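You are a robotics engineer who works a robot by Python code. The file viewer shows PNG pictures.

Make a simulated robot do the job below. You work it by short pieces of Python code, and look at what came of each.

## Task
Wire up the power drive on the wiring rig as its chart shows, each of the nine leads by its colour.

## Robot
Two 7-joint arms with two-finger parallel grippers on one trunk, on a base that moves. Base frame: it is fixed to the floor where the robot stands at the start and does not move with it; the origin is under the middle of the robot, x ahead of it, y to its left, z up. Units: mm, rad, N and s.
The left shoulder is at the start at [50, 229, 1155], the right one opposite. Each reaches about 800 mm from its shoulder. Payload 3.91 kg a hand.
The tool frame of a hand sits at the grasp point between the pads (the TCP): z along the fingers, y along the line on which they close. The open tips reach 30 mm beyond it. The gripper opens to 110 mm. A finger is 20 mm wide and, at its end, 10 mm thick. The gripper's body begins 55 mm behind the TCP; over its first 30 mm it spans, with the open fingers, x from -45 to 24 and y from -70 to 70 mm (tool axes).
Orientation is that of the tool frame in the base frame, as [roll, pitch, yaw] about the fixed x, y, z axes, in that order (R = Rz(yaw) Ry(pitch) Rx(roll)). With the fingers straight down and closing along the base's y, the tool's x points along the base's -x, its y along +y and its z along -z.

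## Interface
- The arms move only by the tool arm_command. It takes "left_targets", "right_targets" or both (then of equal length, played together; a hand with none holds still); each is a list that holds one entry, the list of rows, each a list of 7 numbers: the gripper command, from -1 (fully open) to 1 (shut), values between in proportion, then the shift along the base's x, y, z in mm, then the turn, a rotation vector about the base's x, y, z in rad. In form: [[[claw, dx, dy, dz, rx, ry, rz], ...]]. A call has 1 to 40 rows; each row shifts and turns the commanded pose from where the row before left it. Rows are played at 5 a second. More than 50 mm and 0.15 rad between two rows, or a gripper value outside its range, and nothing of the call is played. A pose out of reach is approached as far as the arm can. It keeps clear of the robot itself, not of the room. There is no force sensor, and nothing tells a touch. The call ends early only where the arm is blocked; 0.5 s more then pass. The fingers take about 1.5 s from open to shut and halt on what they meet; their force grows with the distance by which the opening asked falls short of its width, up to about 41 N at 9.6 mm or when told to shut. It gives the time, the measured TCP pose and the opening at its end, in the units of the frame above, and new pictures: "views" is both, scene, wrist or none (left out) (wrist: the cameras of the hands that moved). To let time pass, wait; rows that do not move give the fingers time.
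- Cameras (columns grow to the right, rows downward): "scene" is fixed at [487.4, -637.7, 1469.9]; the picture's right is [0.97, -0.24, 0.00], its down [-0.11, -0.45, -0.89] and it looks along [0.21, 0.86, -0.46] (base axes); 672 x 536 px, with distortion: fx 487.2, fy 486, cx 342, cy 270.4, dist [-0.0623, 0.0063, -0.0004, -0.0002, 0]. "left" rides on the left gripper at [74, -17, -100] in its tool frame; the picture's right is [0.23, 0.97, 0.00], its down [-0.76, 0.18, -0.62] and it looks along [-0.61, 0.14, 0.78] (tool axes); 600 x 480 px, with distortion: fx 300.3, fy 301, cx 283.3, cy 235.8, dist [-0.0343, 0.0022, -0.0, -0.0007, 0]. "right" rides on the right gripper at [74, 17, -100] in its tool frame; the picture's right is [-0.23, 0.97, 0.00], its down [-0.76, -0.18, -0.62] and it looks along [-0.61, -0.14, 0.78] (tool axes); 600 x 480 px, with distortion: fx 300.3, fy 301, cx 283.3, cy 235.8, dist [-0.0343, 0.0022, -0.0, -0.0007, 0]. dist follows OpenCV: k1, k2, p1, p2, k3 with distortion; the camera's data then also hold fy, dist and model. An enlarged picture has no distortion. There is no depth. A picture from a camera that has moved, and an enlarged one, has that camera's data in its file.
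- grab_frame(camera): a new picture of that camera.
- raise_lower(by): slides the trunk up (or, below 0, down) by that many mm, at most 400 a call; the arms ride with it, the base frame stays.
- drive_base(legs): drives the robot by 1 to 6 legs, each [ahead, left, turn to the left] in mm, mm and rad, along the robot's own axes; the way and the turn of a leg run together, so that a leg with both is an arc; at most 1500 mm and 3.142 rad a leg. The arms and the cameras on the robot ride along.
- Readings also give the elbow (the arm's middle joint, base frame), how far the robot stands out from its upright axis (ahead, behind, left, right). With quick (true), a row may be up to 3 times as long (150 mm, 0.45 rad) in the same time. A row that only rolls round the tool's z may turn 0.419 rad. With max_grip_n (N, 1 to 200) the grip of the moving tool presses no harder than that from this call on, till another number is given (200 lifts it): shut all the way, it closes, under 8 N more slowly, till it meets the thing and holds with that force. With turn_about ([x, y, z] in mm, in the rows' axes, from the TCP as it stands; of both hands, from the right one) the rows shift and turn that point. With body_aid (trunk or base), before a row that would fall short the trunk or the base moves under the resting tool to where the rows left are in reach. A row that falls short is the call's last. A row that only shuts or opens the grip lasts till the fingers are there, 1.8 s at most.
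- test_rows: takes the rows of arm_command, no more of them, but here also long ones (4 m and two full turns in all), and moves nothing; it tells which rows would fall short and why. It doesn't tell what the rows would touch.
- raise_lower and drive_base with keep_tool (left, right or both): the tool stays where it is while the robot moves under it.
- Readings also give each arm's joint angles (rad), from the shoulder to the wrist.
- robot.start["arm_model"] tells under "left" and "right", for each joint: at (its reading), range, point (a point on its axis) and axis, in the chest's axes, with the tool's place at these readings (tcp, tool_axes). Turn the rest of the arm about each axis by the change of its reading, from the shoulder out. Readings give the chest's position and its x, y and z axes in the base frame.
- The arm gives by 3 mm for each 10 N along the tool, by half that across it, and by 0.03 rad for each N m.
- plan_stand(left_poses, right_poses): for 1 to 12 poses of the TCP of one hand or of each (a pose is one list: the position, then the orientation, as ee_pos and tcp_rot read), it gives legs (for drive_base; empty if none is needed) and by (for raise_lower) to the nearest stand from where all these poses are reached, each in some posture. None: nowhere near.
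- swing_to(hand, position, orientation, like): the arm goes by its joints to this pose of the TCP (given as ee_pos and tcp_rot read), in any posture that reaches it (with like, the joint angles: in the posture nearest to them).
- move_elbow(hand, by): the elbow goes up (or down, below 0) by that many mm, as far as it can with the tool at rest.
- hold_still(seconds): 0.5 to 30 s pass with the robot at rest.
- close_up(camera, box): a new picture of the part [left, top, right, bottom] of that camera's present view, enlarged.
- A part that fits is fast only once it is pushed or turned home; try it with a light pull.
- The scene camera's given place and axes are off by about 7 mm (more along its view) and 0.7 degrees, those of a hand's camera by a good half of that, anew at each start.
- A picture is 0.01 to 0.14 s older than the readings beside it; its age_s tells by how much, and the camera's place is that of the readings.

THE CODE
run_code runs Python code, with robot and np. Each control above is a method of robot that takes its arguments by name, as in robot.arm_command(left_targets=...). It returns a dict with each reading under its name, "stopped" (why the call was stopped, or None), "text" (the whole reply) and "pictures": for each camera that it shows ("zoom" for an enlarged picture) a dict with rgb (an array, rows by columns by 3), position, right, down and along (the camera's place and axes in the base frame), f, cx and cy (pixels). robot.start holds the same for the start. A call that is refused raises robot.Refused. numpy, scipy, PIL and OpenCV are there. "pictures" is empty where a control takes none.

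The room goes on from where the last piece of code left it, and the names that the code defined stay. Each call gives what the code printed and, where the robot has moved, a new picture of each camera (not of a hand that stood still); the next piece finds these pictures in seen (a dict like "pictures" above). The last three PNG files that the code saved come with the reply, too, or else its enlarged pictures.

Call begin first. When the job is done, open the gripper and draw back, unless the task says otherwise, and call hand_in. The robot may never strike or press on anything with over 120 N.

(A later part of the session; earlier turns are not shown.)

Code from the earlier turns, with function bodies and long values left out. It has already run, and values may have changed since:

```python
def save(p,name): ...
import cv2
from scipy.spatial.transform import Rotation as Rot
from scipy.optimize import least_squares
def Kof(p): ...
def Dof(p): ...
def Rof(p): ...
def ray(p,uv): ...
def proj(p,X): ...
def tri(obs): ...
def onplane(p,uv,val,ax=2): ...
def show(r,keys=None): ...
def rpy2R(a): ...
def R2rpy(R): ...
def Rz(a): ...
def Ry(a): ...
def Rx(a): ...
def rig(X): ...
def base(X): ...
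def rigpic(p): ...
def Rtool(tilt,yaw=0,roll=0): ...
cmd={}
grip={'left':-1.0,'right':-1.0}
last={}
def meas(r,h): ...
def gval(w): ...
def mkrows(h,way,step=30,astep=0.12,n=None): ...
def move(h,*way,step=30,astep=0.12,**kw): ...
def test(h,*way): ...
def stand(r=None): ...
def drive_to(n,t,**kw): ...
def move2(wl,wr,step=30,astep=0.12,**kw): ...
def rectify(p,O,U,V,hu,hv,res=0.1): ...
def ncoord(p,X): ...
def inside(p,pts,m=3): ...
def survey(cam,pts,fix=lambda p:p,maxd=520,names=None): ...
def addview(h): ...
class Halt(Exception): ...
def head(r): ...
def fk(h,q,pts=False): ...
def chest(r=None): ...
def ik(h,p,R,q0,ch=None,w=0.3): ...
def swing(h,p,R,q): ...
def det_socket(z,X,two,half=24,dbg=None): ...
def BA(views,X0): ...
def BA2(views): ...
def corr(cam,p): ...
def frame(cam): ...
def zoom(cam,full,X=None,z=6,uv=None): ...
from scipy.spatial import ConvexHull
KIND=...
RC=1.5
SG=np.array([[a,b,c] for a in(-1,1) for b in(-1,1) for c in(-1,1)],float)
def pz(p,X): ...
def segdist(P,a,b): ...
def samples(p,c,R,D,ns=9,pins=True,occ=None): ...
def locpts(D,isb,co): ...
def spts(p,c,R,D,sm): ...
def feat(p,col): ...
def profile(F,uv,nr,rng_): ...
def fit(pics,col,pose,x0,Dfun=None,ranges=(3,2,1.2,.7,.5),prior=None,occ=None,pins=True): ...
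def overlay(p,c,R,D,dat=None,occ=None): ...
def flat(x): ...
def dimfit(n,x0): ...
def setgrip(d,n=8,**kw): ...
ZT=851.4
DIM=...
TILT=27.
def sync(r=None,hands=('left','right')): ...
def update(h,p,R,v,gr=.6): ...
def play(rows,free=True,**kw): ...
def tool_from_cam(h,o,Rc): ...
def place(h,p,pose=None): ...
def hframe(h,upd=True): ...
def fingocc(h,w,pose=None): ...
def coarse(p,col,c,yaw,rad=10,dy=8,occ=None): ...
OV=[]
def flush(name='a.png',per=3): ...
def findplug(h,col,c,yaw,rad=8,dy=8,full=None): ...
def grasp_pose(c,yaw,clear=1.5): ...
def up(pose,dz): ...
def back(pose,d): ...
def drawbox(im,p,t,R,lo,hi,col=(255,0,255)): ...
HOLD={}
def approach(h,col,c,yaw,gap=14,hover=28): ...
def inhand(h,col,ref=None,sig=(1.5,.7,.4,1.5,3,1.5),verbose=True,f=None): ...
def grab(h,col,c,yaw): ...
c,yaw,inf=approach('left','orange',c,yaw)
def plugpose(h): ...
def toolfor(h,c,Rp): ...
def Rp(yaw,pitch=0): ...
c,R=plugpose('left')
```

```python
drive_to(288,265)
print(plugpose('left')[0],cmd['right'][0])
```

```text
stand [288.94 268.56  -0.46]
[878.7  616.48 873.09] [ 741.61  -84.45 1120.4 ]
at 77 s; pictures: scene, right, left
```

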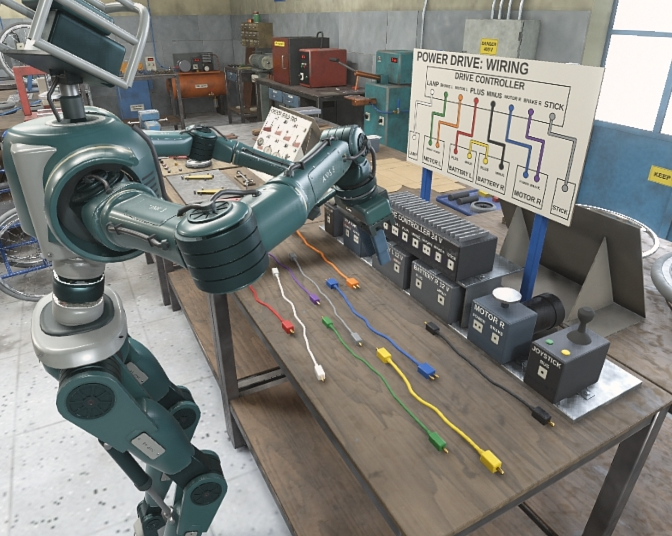

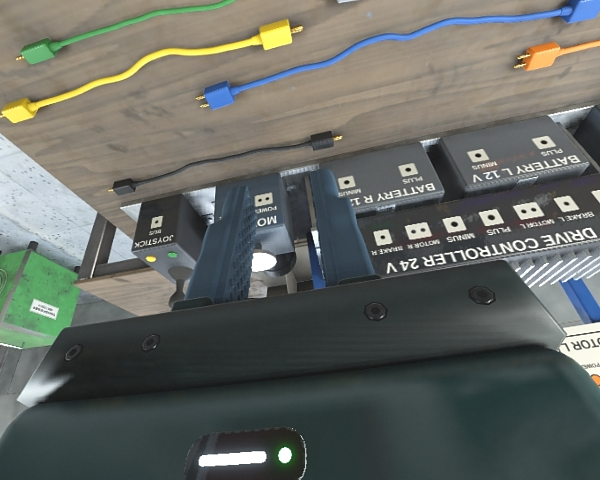

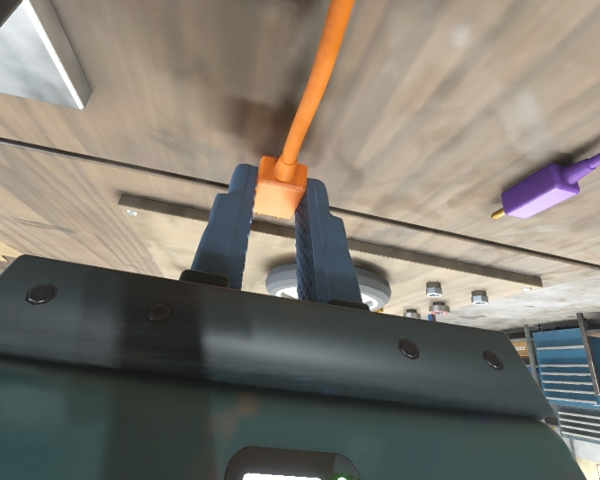

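```python
f=hframe('left');print('gap',onplane(f,(100,160),ZT),onplane(f,(450,233),ZT),'board',onplane(f,(122,195),ZT),onplane(f,(540,277),ZT))
gp=onplane(f,(100,160),ZT)[1]
def putdown(h,c,yaw,lift=40):
    col=HOLD[h][0];D=DIM[KIND[col]];z=ZT+D['H']/2
    move(h,toolfor(h,[c[0],c[1],z+8],Rp(yaw)),step=20,quiet=True);move(h,toolfor(h,[c[0],c[1],z+.5],Rp(yaw)),step=5,quiet=True)
    setgrip({h:D['W']+12},n=4,quiet=True);del HOLD[h]
    move(h,up(cmd[h],lift),step=15)
putdown('left',[875,min(645,gp-24)],90)
OR_L=findplug('left','orange',[875,min(645,gp-24)],90)[:2]
f=hframe('right');OR_R=findplug('right','orange',onplane(f,(542,55),858)+[0,min(645,gp-24)-616,0],-90,rad=12,dy=10,full=f)[:2];flush()
```

```text
gap [982.4  659.62 851.4 ] [750.51 657.92 851.4 ] board [981.36 701.47 851.4 ] [628.97 697.81 851.4 ]
left at [873.93 623.52 923.7 ] err [-0.81  0.14 -0.72] aerr [-0.11 -0.11  0.07] w 33.5
left orange plug [875.78 637.49 858.4 ] 89.4 med 0.133 44 / 52
right orange plug [874.87 237.28 858.4 ] -89.0 med 0.112 68 / 68
at 81 s; pictures: scene, left, a.png
```

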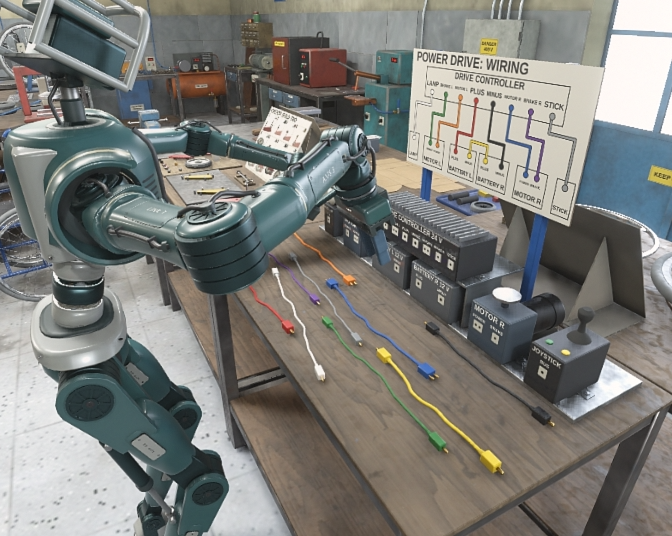

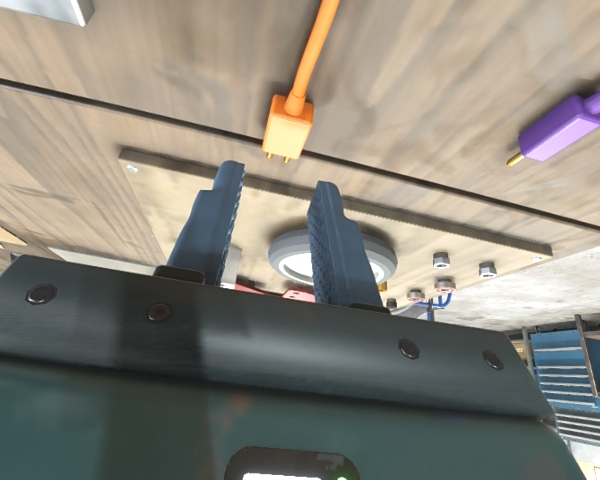

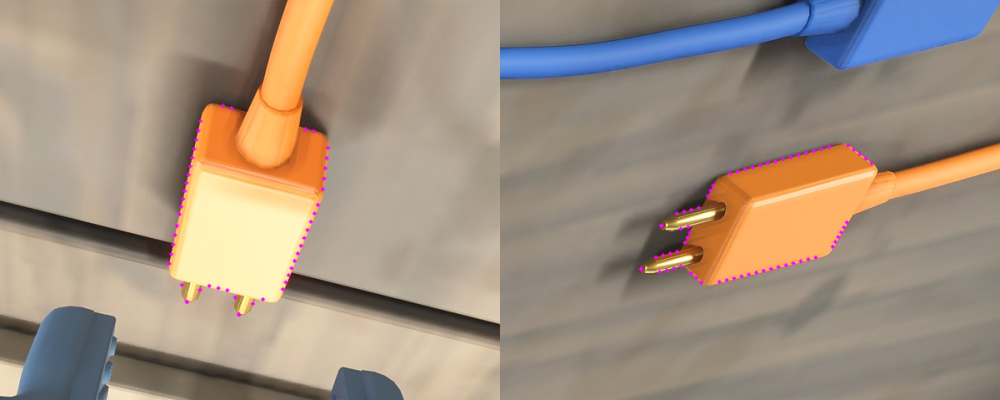

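```python
move('left',([820,500,1000],Rtool(TILT,80)))
drive_to(285,30)
def pre(c,yaw,dz=70): return up(grasp_pose(c,yaw),dz)
move2([pre([822,225],90)],[([780,-250,1020],Rtool(TILT,-45)),pre([824,-164],-90)])
cl,yl,_=findplug('left','blue',[822,225],90);cr,yr,_=findplug('right','blue',[824,-164],-90)
cl,yl,_=approach('left','blue',cl,yl);cr,yr,_=approach('right','blue',cr,yr);flush(per=4);show(last['r'],['left_joint angles','right_joint angles'])
```

```text
left at [ 820.99  499.98 1001.5 ] err [ 0.99 -0.02  1.5 ] aerr [ 0.17  0.05 -0.05] w 33.5
stand [290.09  32.84   0.46]
left at [822.53 215.52 953.3 ] err [ 0.53  2.2  -0.87] aerr [ 0.22 -0.03 -0.08] w 33.5
right at [ 825.1  -151.05  954.3 ] err [1.1  1.27 0.13] aerr [-0.04  0.23  0.24] w 30.1
left blue plug [826.98 233.35 858.4 ] 89.0 med 0.072 32 / 57
right blue plug [ 826.71 -156.79  858.4 ] -86.7 med 0.061 56 / 57
left blue plug [827.15 235.53 858.4 ] 89.4 med 0.05 31 / 46
right blue plug [ 826.75 -156.45  858.4 ] -86.5 med 0.052 42 / 46
{'left_joint angles': [1.403, 0.344, -1.744, 1.225, 1.201, -1.674, 2.473], 'right_joint angles': [1.485, 0.325, -1.883, 1.253, 1.306, -1.602, 2.51]}
at 91 s; pictures: scene, right, left, a.png
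```

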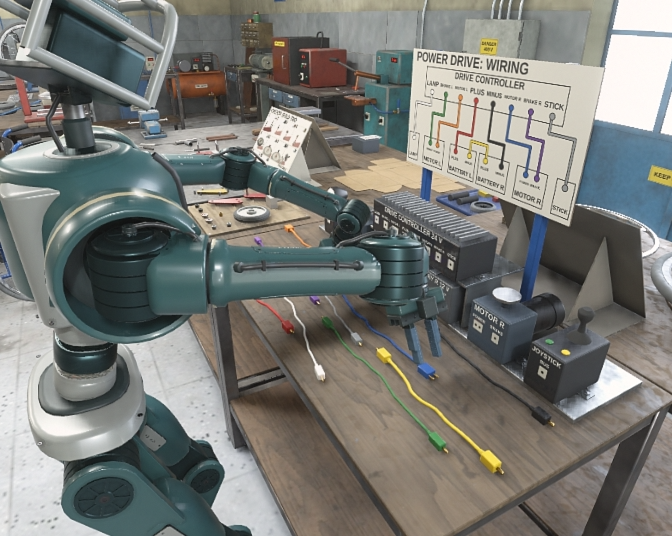

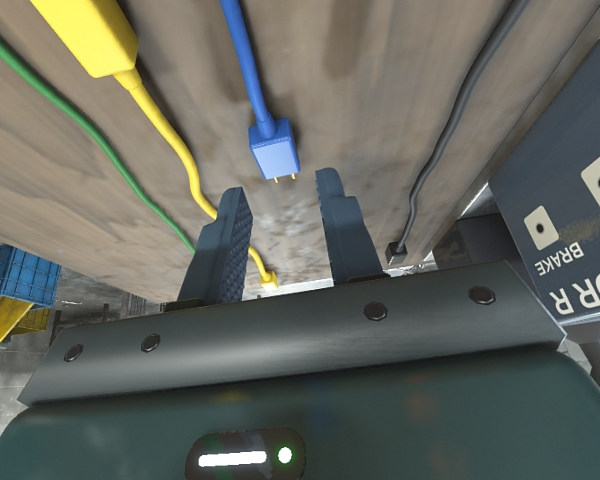

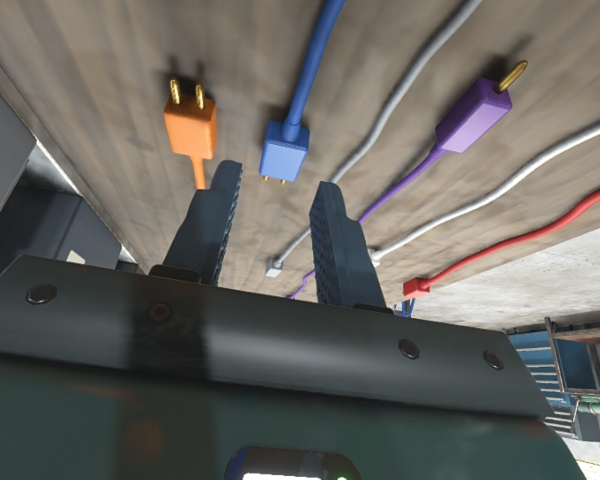

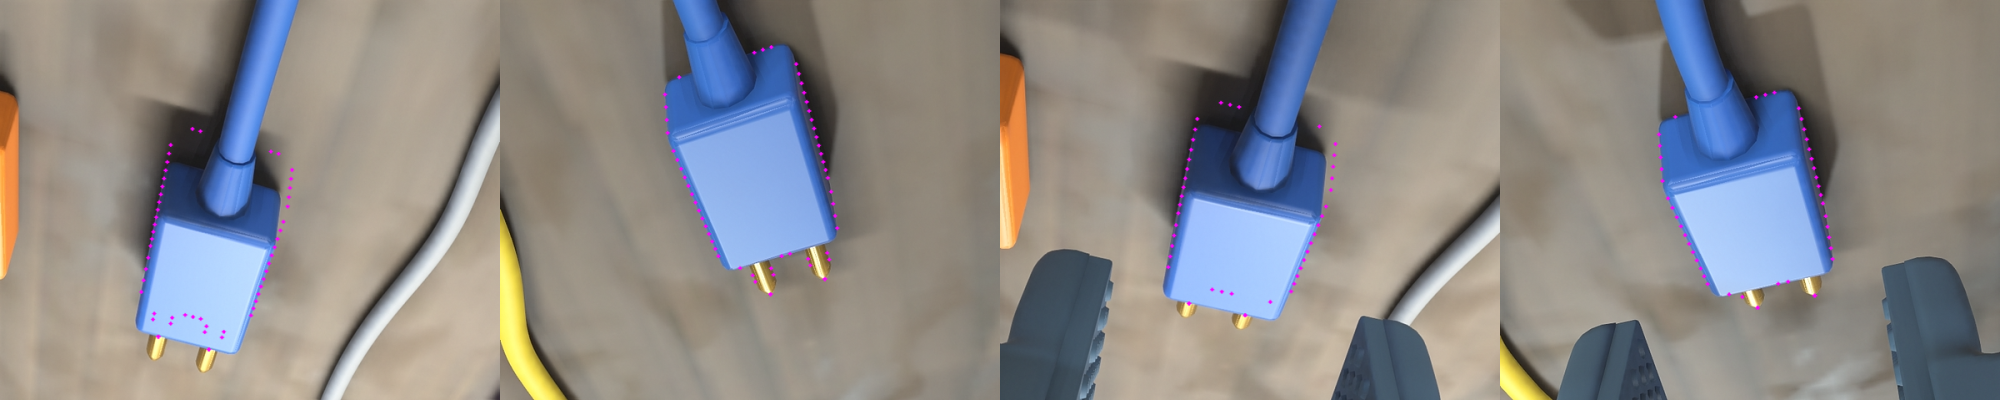

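```python
def coarse(p,col,c,yaw,rad=10,dy=8,occ=None):
    D=DIM[KIND[col]];F=feat(p,col);s=p['f']/((c-p['position'])@p['along'])
    Fb=cv2.GaussianBlur(F,(0,0),max(1,.35*s));gx=cv2.Sobel(Fb,cv2.CV_32F,1,0)/8;gy=cv2.Sobel(Fb,cv2.CV_32F,0,1)/8
    g=np.arange(-rad,rad+.1,.6);G=np.array([[a,b,0] for a in g for b in g]);best=(-1,)
    H,Wd=F.shape[:2]
    for y in yaw+np.arange(-dy,dy+.1,2):
        R=Rz(np.radians(y));sm=samples(p,c,R,D,occ=occ);X=c+locpts(D,sm[0],sm[1])@R.T;off=spts(p,c,R,D,sm)-pz(p,X)[0]
        wt=1/np.sqrt((np.clip(sm[2]@sm[2].T,0,1)**4).sum(1));wt/=wt.sum()
        uv=pz(p,(X[None]+G[:,None]).reshape(-1,3))[0].reshape(len(G),-1,2)+off
        i=np.clip(np.round(uv[...,1]).astype(int),0,H-1);j=np.clip(np.round(uv[...,0]).astype(int),0,Wd-1)
        e=np.linalg.norm(gx[i,j]*sm[2][None,:,0,None]+gy[i,j]*sm[2][None,:,1,None],axis=2)*s
        sc=np.sqrt(np.minimum(e,.12))@wt;k=sc.argmax()
        if sc[k]>best[0]: best=(sc[k],c+G[k],y)
    return best
def approach(h,col,c,yaw,gap=14,hover=28):
    D=DIM[KIND[col]];grip[h]=gval(D['W']+gap)
    move(h,up(grasp_pose(c,yaw),hover),quiet=True)
    c,yaw,inf=findplug(h,col,c,yaw,rad=11,dy=6);return c,yaw,inf
cl,yl,_=findplug('left','blue',cl,yl,rad=14);flush()
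```

```text
left blue plug [827.23 239.89 858.4 ] 89.6 med 0.077 45 / 45
at 91 s; pictures: a.png
```

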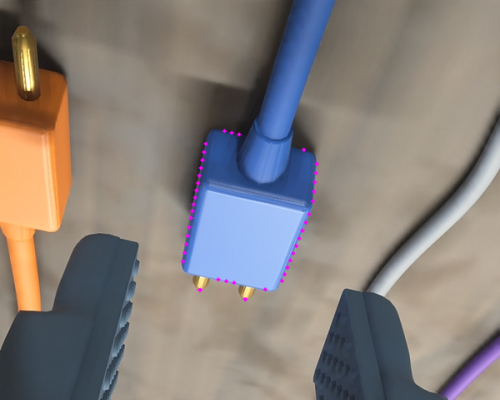

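```python
grab('left','blue',cl,yl);grab('right','blue',cr,yr)
a,Ra=plugpose('left');b,Rb=plugpose('right')
move2([toolfor('left',a+[0,-3,90],Rp(90))],[toolfor('right',b+[0,3,90],Rp(-90))],step=15);flush(per=4)
```

```text
left blue plug [827.91 239.61 858.4 ] 90.0 med 0.122 40 / 43
left blue plug [828.46 238.75 858.4 ] 90.5 med 0.175 30 / 42
before closing, in tool [ 2.43 -0.92 27.88]
left at [826.64 229.02 885.5 ] err [-0.91  0.83  1.18] aerr [ 0.18  0.06 -0.04] w 20.6
left blue in hand [ 1.94 -0.23 28.59] ang [0.47 2.56 1.27] change [ 0.76 -0.23 -0.41  0.47  2.56  1.27] med 0.036 26 / 29
right blue plug [ 827.31 -155.54  858.4 ] -87.6 med 0.107 32 / 42
right blue plug [ 826.84 -155.25  858.4 ] -87.5 med 0.075 35 / 42
before closing, in tool [ 1.38 -0.67 28.05]
right at [ 827.6  -144.37  884.7 ] err [ 0.58 -0.47  0.61] aerr [ 0.09 -0.06 -0.01] w 20.8
right blue in hand [ 0.92  0.37 29.39] ang [-1.36  2.2  -0.69] change [ 1.02  0.37 -0.99 -1.36  2.2  -0.69] med 0.019 25 / 28
left at [824.43 222.68 973.9 ] err [-2.63 -1.43  0.09] aerr [-0.11  0.17  0.13] w 20.6
right at [ 827.35 -139.85  974.  ] err [ 0.58 -0.16  0.51] aerr [-0.08  0.17  0.08] w 20.8
at 101 s; pictures: scene, right, left, a.png
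```

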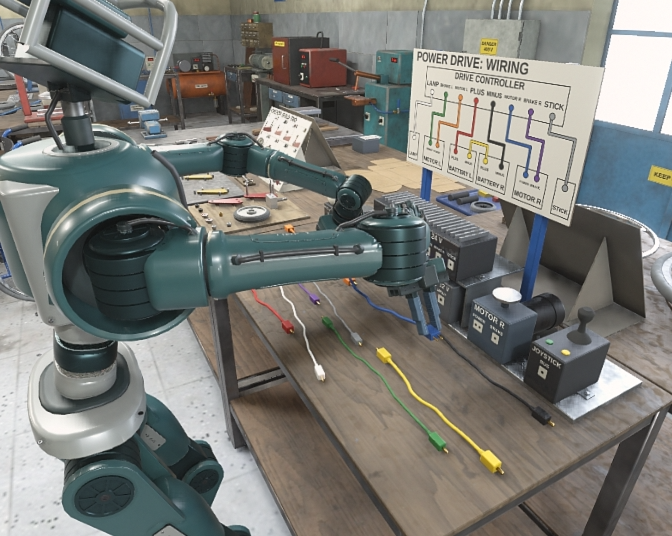

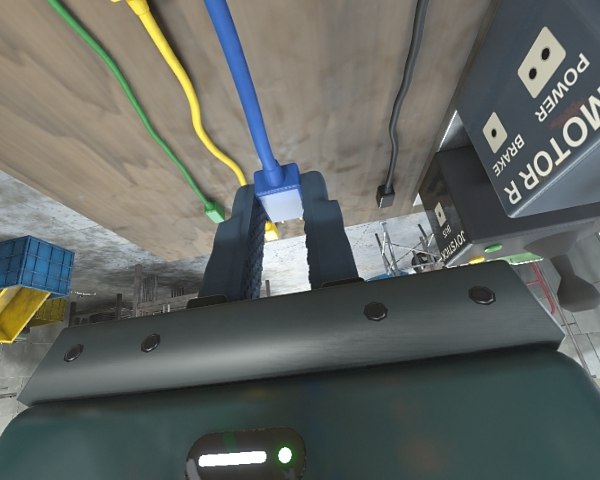

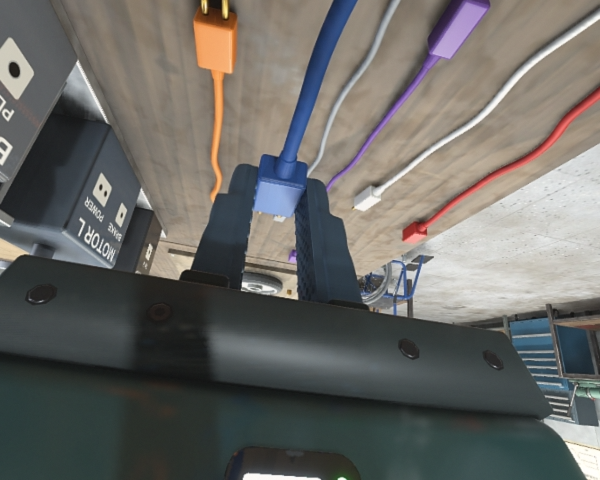

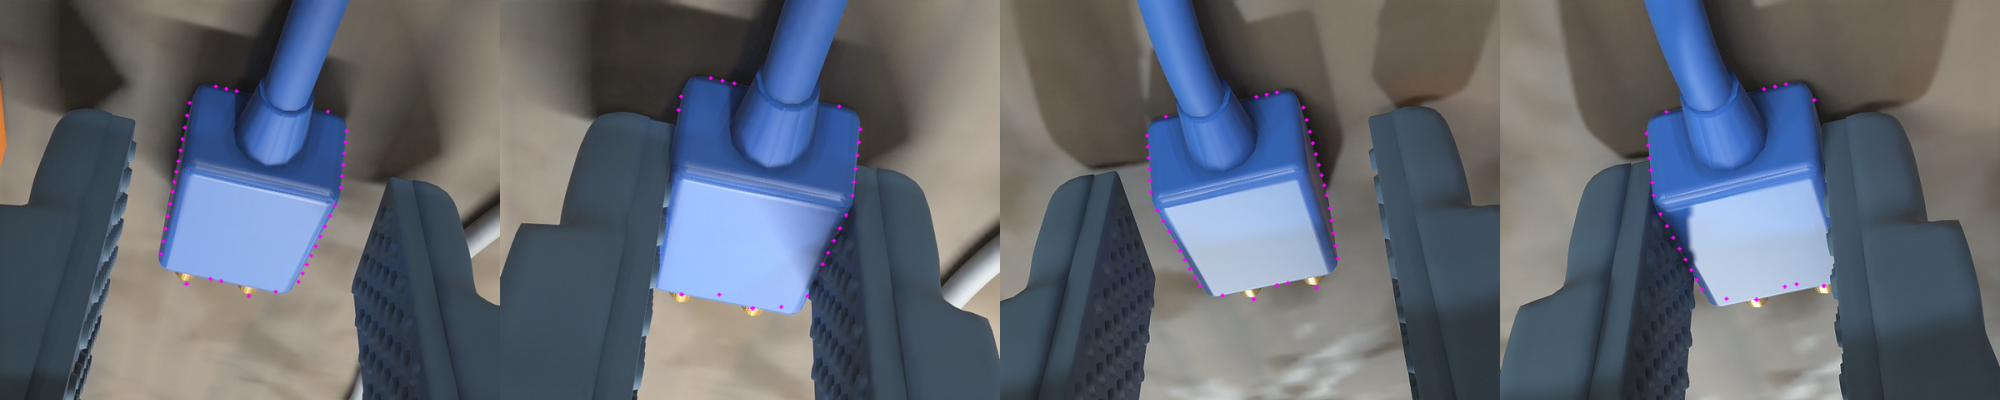

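```python
a,Ra=plugpose('left');b,Rb=plugpose('right');n0,t0,_=stand()
drive_to(n0+(686-a[0]),t0+(-398-b[1]))
print(plugpose('left')[0],plugpose('right')[0])
```

```text
stand [ 148.86 -213.74   -0.46]
[686.5  -14.32 947.25] [ 682.37 -404.05  946.98]
at 104 s; pictures: scene, right, left
```

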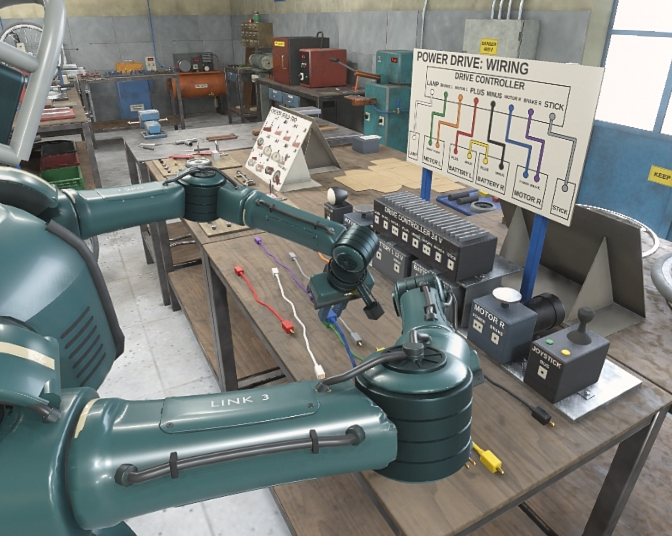

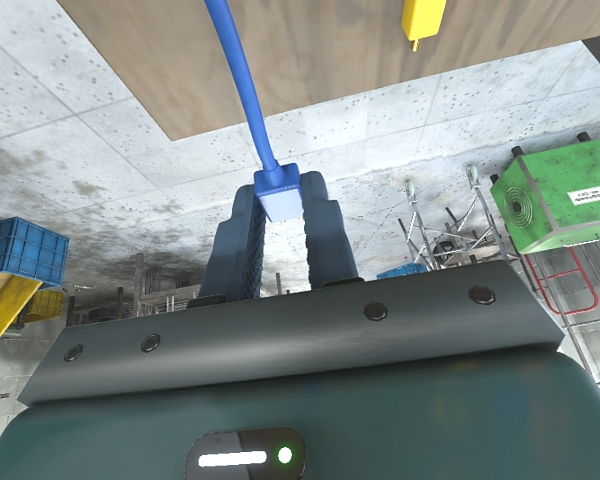

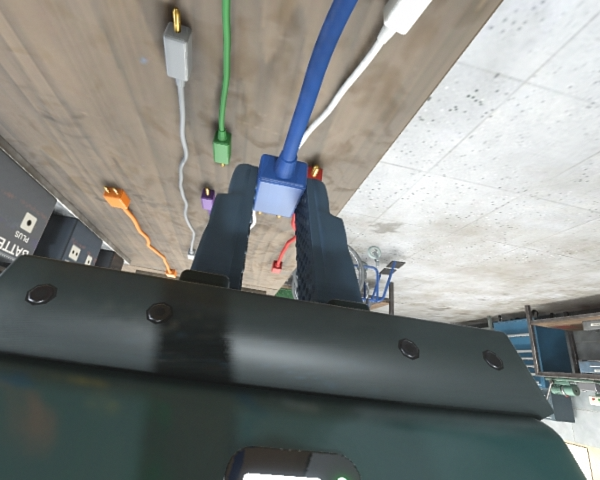

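```python
f=hframe('right');print('edge',onplane(f,(172,141),ZT),onplane(f,(580,40),ZT),'yellow',onplane(f,(421,15),860))
f=hframe('left');print('green',[onplane(f,u,854) for u in[(226,3),(226,50),(222,110)]],'white',[onplane(f,u,854) for u in[(385,38),(350,78),(322,115),(303,143)]])
```

```text
edge [ 596.7  -444.83  851.4 ] [ 900.67 -444.65  851.4 ] yellow [ 776.84 -391.6   860.  ]
green [array([729.67, -34.29, 854.  ]), array([729.79,  -6.8 , 854.  ]), array([733.19,  44.14, 854.  ])] white [array([641.86, -37.59, 854.  ]), array([650.95,  -8.23, 854.  ]), array([659.14,  26.92, 854.  ]), array([665.57,  61.37, 854.  ])]
at 104 s; pictures: none, as the robot has not moved
```

```python
z=ZT+7
move2([toolfor('left',[689,-17,z+8],Rp(90))],[toolfor('right',[682,-408,z+8],Rp(-90))],step=15,quiet=True)
move2([toolfor('left',[689,-17,z+.6],Rp(90))],[toolfor('right',[682,-408,z+.6],Rp(-90))],step=4,quiet=True)
setgrip({'left':32,'right':32},n=4,quiet=True);HOLD.clear()
move2([up(cmd['left'],50)],[up(cmd['right'],50)],step=15)
BL_L=findplug('left','blue',[689,-17],90)[:2];BL_R=findplug('right','blue',[682,-408],-90)[:2];flush()
move2([([720,20,1020],Rtool(TILT,45)),([680,30,1040],Rtool(TILT,0))],[([700,-400,1020],Rtool(TILT,-45)),([680,-400,1040],Rtool(TILT,0))])
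```

```text
left at [686.82 -27.46 935.7 ] err [-1.62  1.77  0.83] aerr [ 0.25 -0.17 -0.07] w 31.7
right at [ 681.16 -396.92  935.2 ] err [ 0.25 -2.03 -0.15] aerr [ 0.05 -0.14 -0.09] w 31.7
left blue plug [688.64 -15.03 858.4 ] 85.0 med 0.072 52 / 52
right blue plug [ 681.91 -410.01  858.4 ] -87.0 med 0.065 51 / 51
left at [ 679.73   30.31 1041.1 ] err [-0.27  0.31  1.1 ] aerr [-0.23  0.07 -0.08] w 31.7
right at [ 677.84 -400.07 1040.9 ] err [-2.16 -0.07  0.9 ] aerr [-0.13 -0.5   0.08] w 31.7
at 113 s; pictures: scene, right, left, a.png
```

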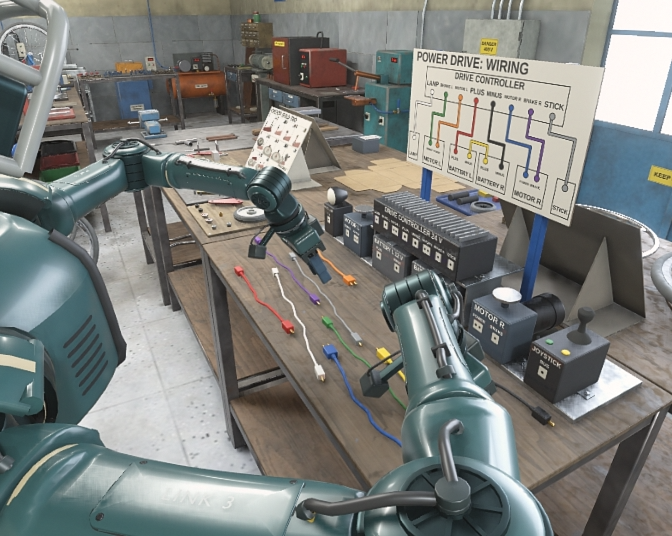

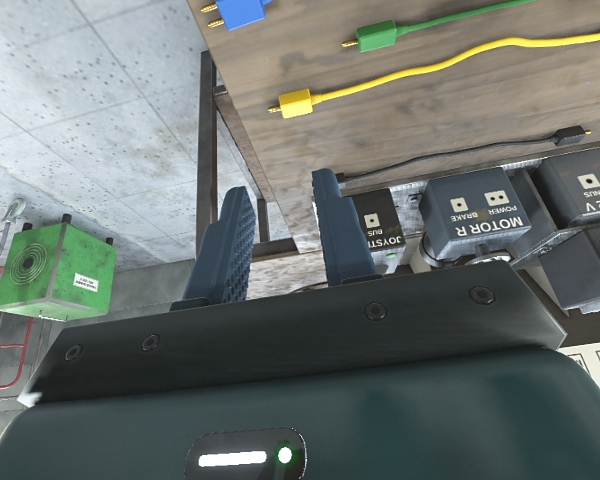

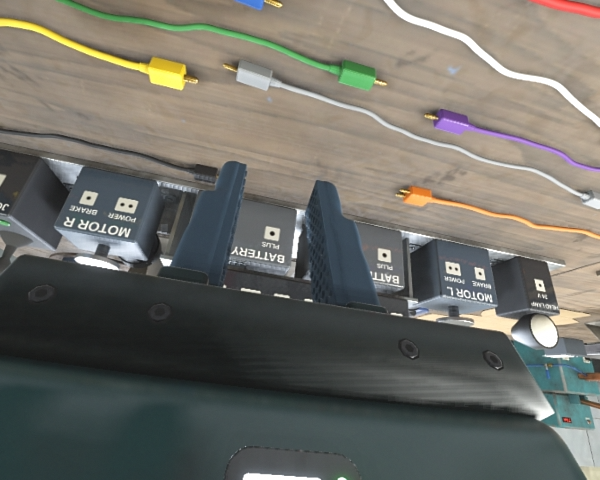

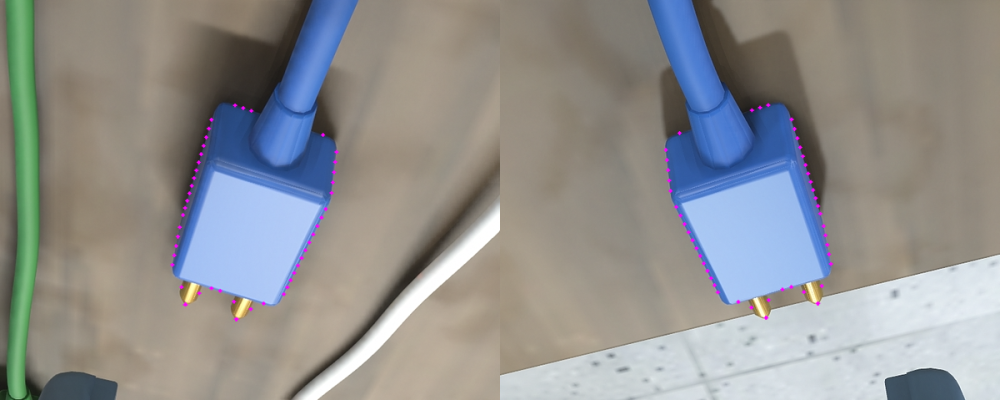

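```python
def samples(p,c,R,D,ns=9,pins=True,occ=None):
    half=np.array([D['L'],D['W'],D['H']])/2-RC
    uv,dep=pz(p,c+(SG*half)@R.T);hull=ConvexHull(uv);idx=hull.vertices;cen=uv.mean(0);s=p['f']/dep.mean()
    out=[];camL=R.T@(p['position']-c)
    caps=[(np.array([-D['L']/2,0,0]),np.array([-D['L']/2-25,0,0]),5.3)]
    if camL[0]>0: caps+=[(np.array([D['L']/2,y,0]),np.array([D['L']/2+D['Lp'],y,0]),D['rp']+1.2) for y in D['pins']]
    caps=[(pz(p,c+np.array([a,b])@R.T)[0],r*s) for a,b,r in caps]
    for i,j in zip(idx,np.roll(idx,-1)):
        d=uv[j]-uv[i];ln=np.linalg.norm(d)
        if ln<2*s: continue
        nrm=np.array([d[1],-d[0]])/ln
        if nrm@(uv[i]-cen)<0:nrm=-nrm
        for t in np.linspace(.04,.96,int(np.clip(ln/s/1.0,4,14))):
            sg=SG[i]*(1-t)+SG[j]*t; q=pz(p,(c+R@(sg*half))[None])[0]+nrm*RC*s
            if any(segdist(q,*ab)[0]<r for ab,r in caps): continue
            out.append(('b',sg,nrm))
    if pins:
      for y in D['pins']:
        a,b=pz(p,c+np.array([[D['L']/2,y,0],[D['L']/2+D['Lp'],y,0]])@R.T)[0];d=(b-a)/np.linalg.norm(b-a);nn=np.array([d[1],-d[0]])
        for t,nrm in [(t,k*nn) for t in(.1,.25,.4,.55,.7,.85) for k in(-1,1)]+[(1,d)]*2:
            q=pz(p,(c+R@np.array([D['L']/2+(D['Lp']-D['rp'])*t,y,0]))[None])[0][0]+nrm*D['rp']*s
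            if (hull.equations[:,:2]@q+hull.equations[:,2]).max()<(RC+(4 if t==1 else 1.2))*s: continue
            out.append(('p',np.array([t,y,0]),nrm))
    isb=np.array([o[0]=='b' for o in out]);co=np.array([o[1] for o in out]);nr=np.array([o[2] for o in out])
    if occ is not None:
        k=~occ(p,spts(p,c,R,D,(isb,co,nr)),c+locpts(D,isb,co)@R.T); isb,co,nr=isb[k],co[k],nr[k]
    return isb,co,nr
def fit(pics,col,pose,x0,Dfun=None,ranges=(3,2,1.2,.7,.5),prior=None,occ=None,pins=True):
    x=np.array(x0,float);Df=Dfun or (lambda x:DIM[KIND[col]])
    for rg in ranges:
        c,R=pose(x);D=Df(x);dat=[]
        for p in pics:
            sm=samples(p,c,R,D,occ=p.get('occ',occ),pins=pins);uv=spts(p,c,R,D,sm);s=p['f']/((c-p['position'])@p['along'])
            ds,G=profile(feat(p,col),uv,sm[2],max(3,int(rg*s)));k=np.argmax(G*np.exp(-.5*(ds/(rg*s*.8))**2),1)
            gm=G[np.arange(len(k)),k];H,Wd=p['rgb'].shape[:2]
            w=np.clip(gm/0.04,0,1)*((uv[:,0]>4)&(uv[:,0]<Wd-4)&(uv[:,1]>4)&(uv[:,1]<H-4))*((k>0)&(k<len(ds)-1))
            dat.append((p,sm,uv+ds[k][:,None]*sm[2],w,s))
        def raw(x):
            c,R=pose(x);D=Df(x)
            return np.concatenate([((spts(p,c,R,D,sm)-e)*sm[2]).sum(1)/s for p,sm,e,w,s in dat])
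        w=np.concatenate([d[3] for d in dat]);fs=max(.1,rg*.25)
        for it in range(3):
            r0=raw(x);ww=w/np.sqrt(1+(r0/(fs*(3,1.5,1)[it]))**2)
            x=least_squares(lambda x:np.r_[raw(x)*ww,prior(x) if prior else []],x,max_nfev=4).x
    res=np.abs(raw(x))
    return x,dict(med=round(float(np.median(res[w>.5])),3),inl=int(((res<.3)&(w>.5)).sum()),n=len(w),dat=dat)
def inhand(h,col,ref=None,sig=(1.,.7,.4,1.5,1.,1.5),verbose=True,f=None):
    c0,R0_=ref or HOLD[h][1:];I=(np.zeros(3),np.eye(3));D=DIM[KIND[col]]
    f=place(h,dict(f) if f else frame(h),I);z=zoom(h,f,c0,4.5);occ=fingocc(h,D['W']-.8,I)
    pose=lambda x:(c0+R0_@x[:3],R0_@Rot.from_rotvec(np.radians(x[3:])).as_matrix())
    x,inf=fit([z],col,pose,np.zeros(6),ranges=(1.6,1.2,.8,.6,.4),prior=lambda x:x/np.array(sig)*.15,occ=occ,pins=False)
    c,R=pose(x);OV.append(overlay(z,c,R,D,occ=occ))
    Rn=Rtool(TILT).T;e=np.degrees(Rot.from_matrix(Rn.T@R).as_rotvec())
    if verbose: print(h,col,'in hand',c,'ang',e,'change',x,'med',inf['med'],inf['inl'],'/',inf['n'])
    HOLD[h]=(col,c,R);last['zin'+h]=z;return x,inf
drive_to(275,-235)
move('left',pre([778,-77],90));c,yaw,_=findplug('left','yellow',[778,-77],90,rad=12)
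c,yaw,_=approach('left','yellow',c,yaw);flush()
```

```text
stand [ 264.63 -235.63    0.46]
left at [777.01 -89.84 955.  ] err [-0.99 -1.16  0.83] aerr [0.04 0.34 0.11] w 31.7
left yellow plug [779.58 -78.49 859.6 ] 90.2 med 0.069 64 / 65
left yellow plug [779.43 -78.56 859.6 ] 90.3 med 0.069 64 / 65
at 119 s; pictures: scene, right, left, a.png
```

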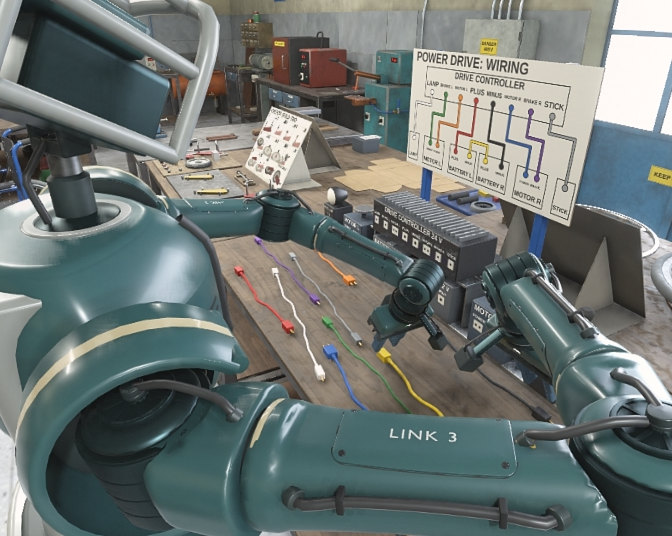

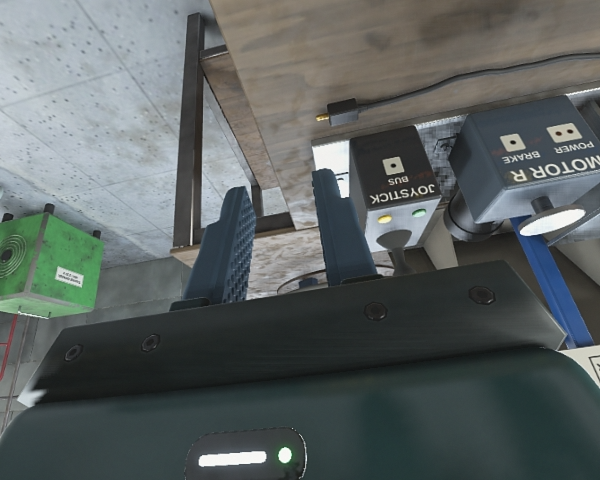

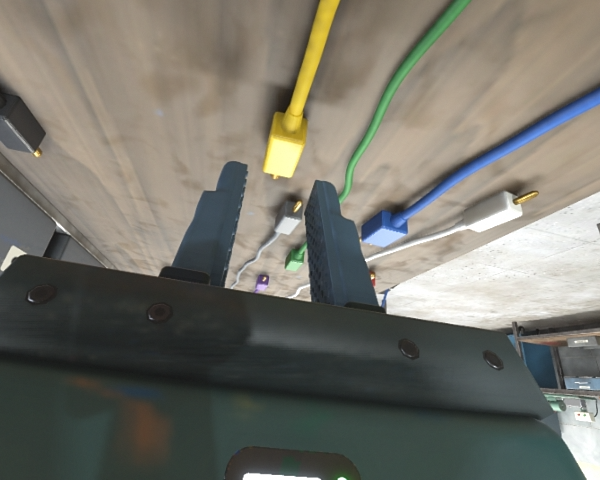

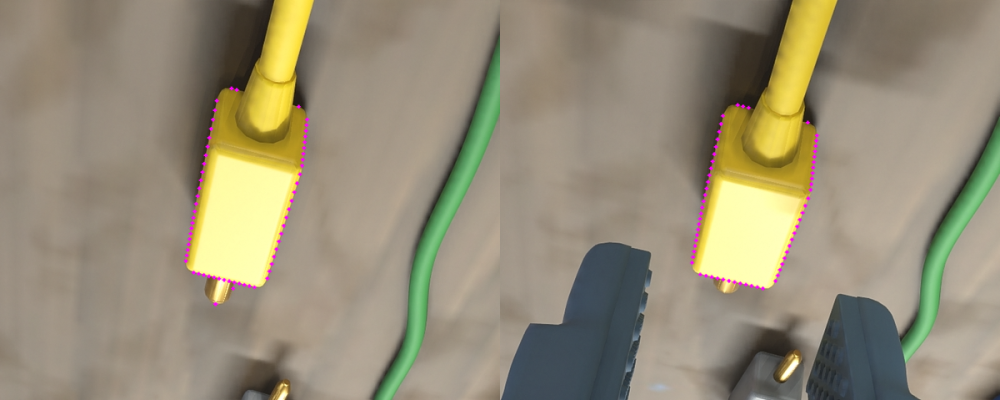

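```python
grab('left','yellow',c,yaw);OV.pop(0)
a,_=plugpose('left')
move('left',toolfor('left',a+[0,0,20],Rp(90)),toolfor('left',a+[30,-10,30],Rp(45)),step=15,astep=.1)
move('right',([790,-400,1000],Rtool(TILT,-50)),pre([777,-391],-90));c,yaw,_=findplug('right','yellow',[777,-391],-90,rad=12)
c,yaw,_=approach('right','yellow',c,yaw);flush()
```

```text
left yellow plug [778.97 -80.14 859.6 ] 90.6 med 0.057 65 / 65
left yellow plug [779.04 -80.47 859.6 ] 90.4 med 0.012 62 / 64
before closing, in tool [ 1.09  0.   27.01]
left at [780.18 -90.37 885.5 ] err [0.99 1.3  1.3 ] aerr [ 0.02 -0.    0.07] w 15.7
left yellow in hand [ 0.89 -0.28 27.27] ang [0.59 0.08 0.22] change [ 0.29 -0.28 -0.14  0.59  0.08  0.22] med 0.017 38 / 38
left at [802.33 -96.98 914.2 ] err [1.63 1.   0.06] aerr [ 0.26 -0.19  0.13] w 15.7
right at [ 775.95 -378.25  955.6 ] err [-1.05  1.07  1.43] aerr [-0.04 -0.13 -0.15] w 31.7
right yellow plug [ 773.24 -379.28  859.6 ] -78.2 med 0.038 25 / 66
right yellow plug [ 771.75 -371.93  859.6 ] -78.7 med 0.013 63 / 63
at 129 s; pictures: scene, right, left, a.png
```

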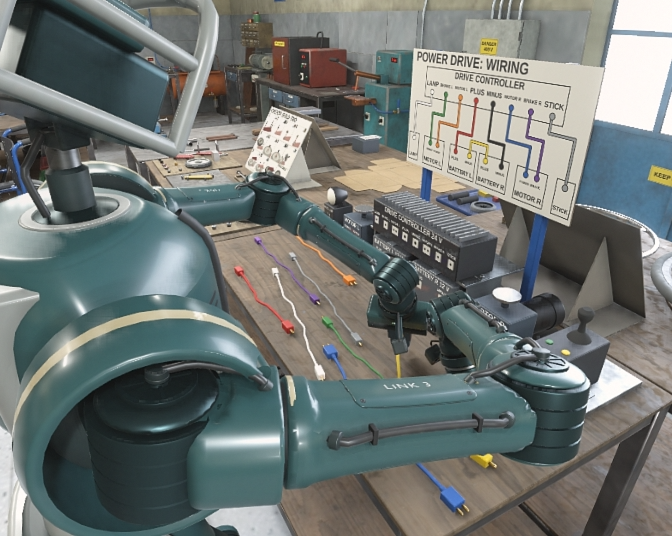

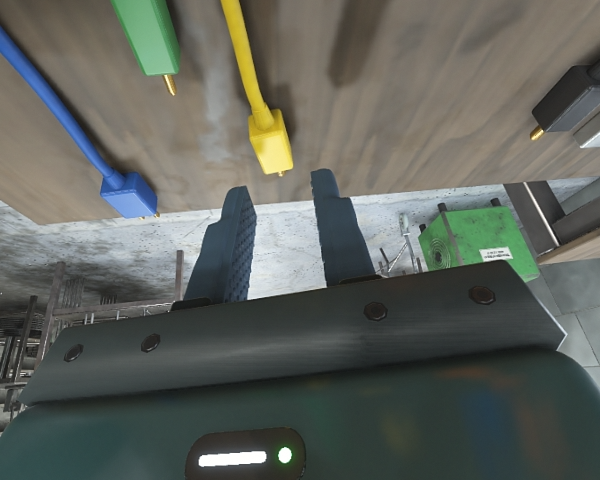

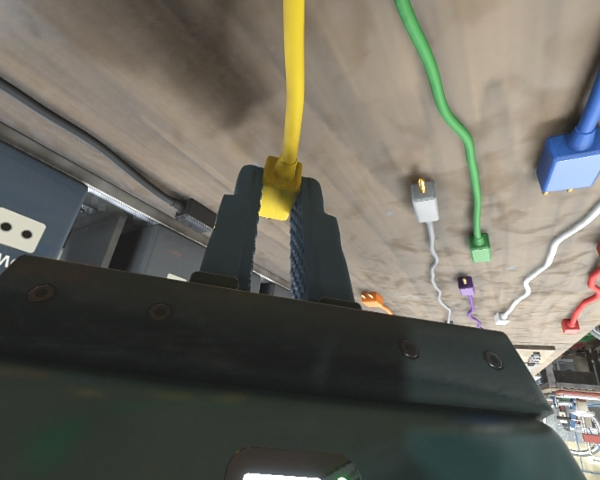

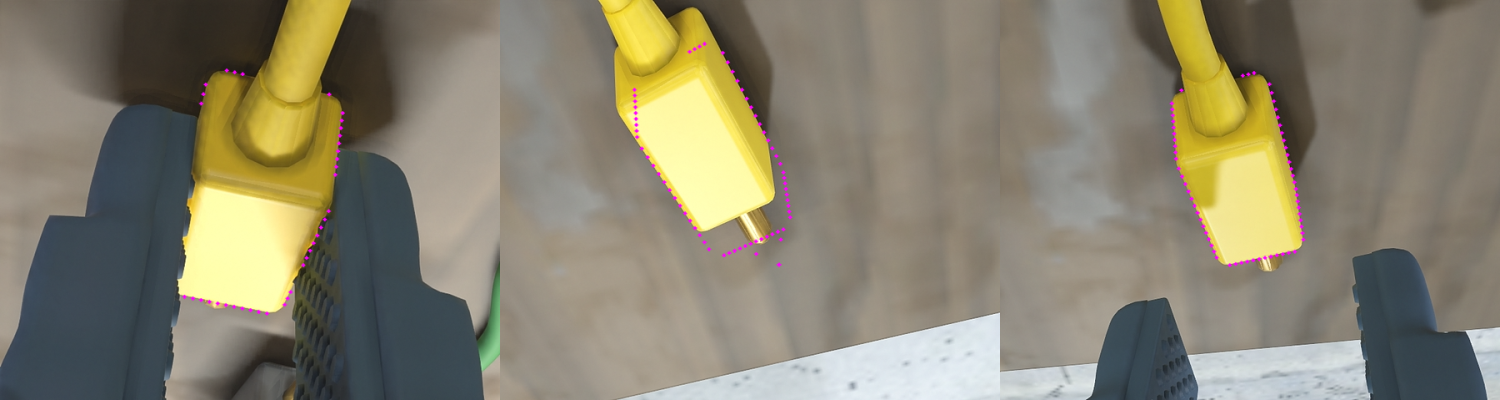

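```python
grab('right','yellow',c,yaw);OV.pop(0)
a,_=plugpose('left');b,_=plugpose('right')
move2([toolfor('left',a+[0,0,25],Rp(45)),toolfor('left',[830,-105,980],Rp(25)),toolfor('left',[840,-125,980],Rp(0))],[toolfor('right',b+[0,6,45],Rp(-75)),toolfor('right',[825,-340,980],Rp(-35)),toolfor('right',[840,-315,980],Rp(0))],n=None) if False else None
def both(*steps,step=20,astep=.1,**kw):
    "steps: (left pose or None, right pose or None), played in step"
    rows={'left':[],'right':[]};cur=dict(cmd)
    for st in steps:
        k=1
        for h,s in zip(('left','right'),st):
            if s is None: continue
            k=max(k,int(np.ceil(np.linalg.norm(np.array(s[0])-cur[h][0])/step)),int(np.ceil(np.linalg.norm(Rot.from_matrix(s[1]@cur[h][1].T).as_rotvec())/astep)))
        for h,s in zip(('left','right'),st):
            s=s or cur[h];d=np.array(s[0],float)-cur[h][0];rv=Rot.from_matrix(s[1]@cur[h][1].T).as_rotvec()
            rows[h]+=[[grip[h]]+base(d/k).tolist()+base(rv/k).tolist()]*k;cur[h]=(np.array(s[0],float),s[1])
    return play(rows,**kw)
TL=lambda c,y:toolfor('left',c,Rp(y));TR=lambda c,y:toolfor('right',c,Rp(y))
both((TL(a+[0,0,25],45),TR(b+[0,8,45],-75)),(TL([830,-108,980],25),TR([825,-340,980],-35)),(TL([840,-125,980],0),TR([840,-315,980],0)))
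inhand('left','yellow');inhand('right','yellow');flush()
```

```text
right yellow plug [ 771.52 -373.64  859.6 ] -78.1 med 0.06 63 / 65
right yellow plug [ 771.81 -371.46  859.6 ] -78.6 med 0.058 63 / 64
before closing, in tool [ 2.43  0.9  26.31]
right at [ 768.15 -362.83  883.7 ] err [-0.77 -0.76 -0.45] aerr [-0.    0.03 -0.05] w 15.8
right yellow in hand [ 2.02  0.6  26.69] ang [-0.11  0.12 -0.05] change [ 0.53  0.6  -0.15 -0.11  0.12 -0.05] med 0.042 40 / 40
left at [ 828.14 -121.33 1005.8 ] err [-0.25  3.09  1.12] aerr [-0.05  0.09  0.15] w 15.7
right at [ 829.33 -316.81 1005.3 ] err [-0.3  -1.15  0.62] aerr [-0.03  0.02 -0.14] w 15.8
left yellow in hand [ 0.7  -0.13 27.48] ang [0.48 0.1  0.79] change [ 0.27  0.15 -0.1  -0.11  0.03  0.58] med 0.043 27 / 27
right yellow in hand [ 1.83  0.55 27.06] ang [ 0.38 -0.04 -0.47] change [ 0.33 -0.05 -0.24  0.49 -0.16 -0.43] med 0.051 41 / 41
at 137 s; pictures: scene, right, left, a.png
```

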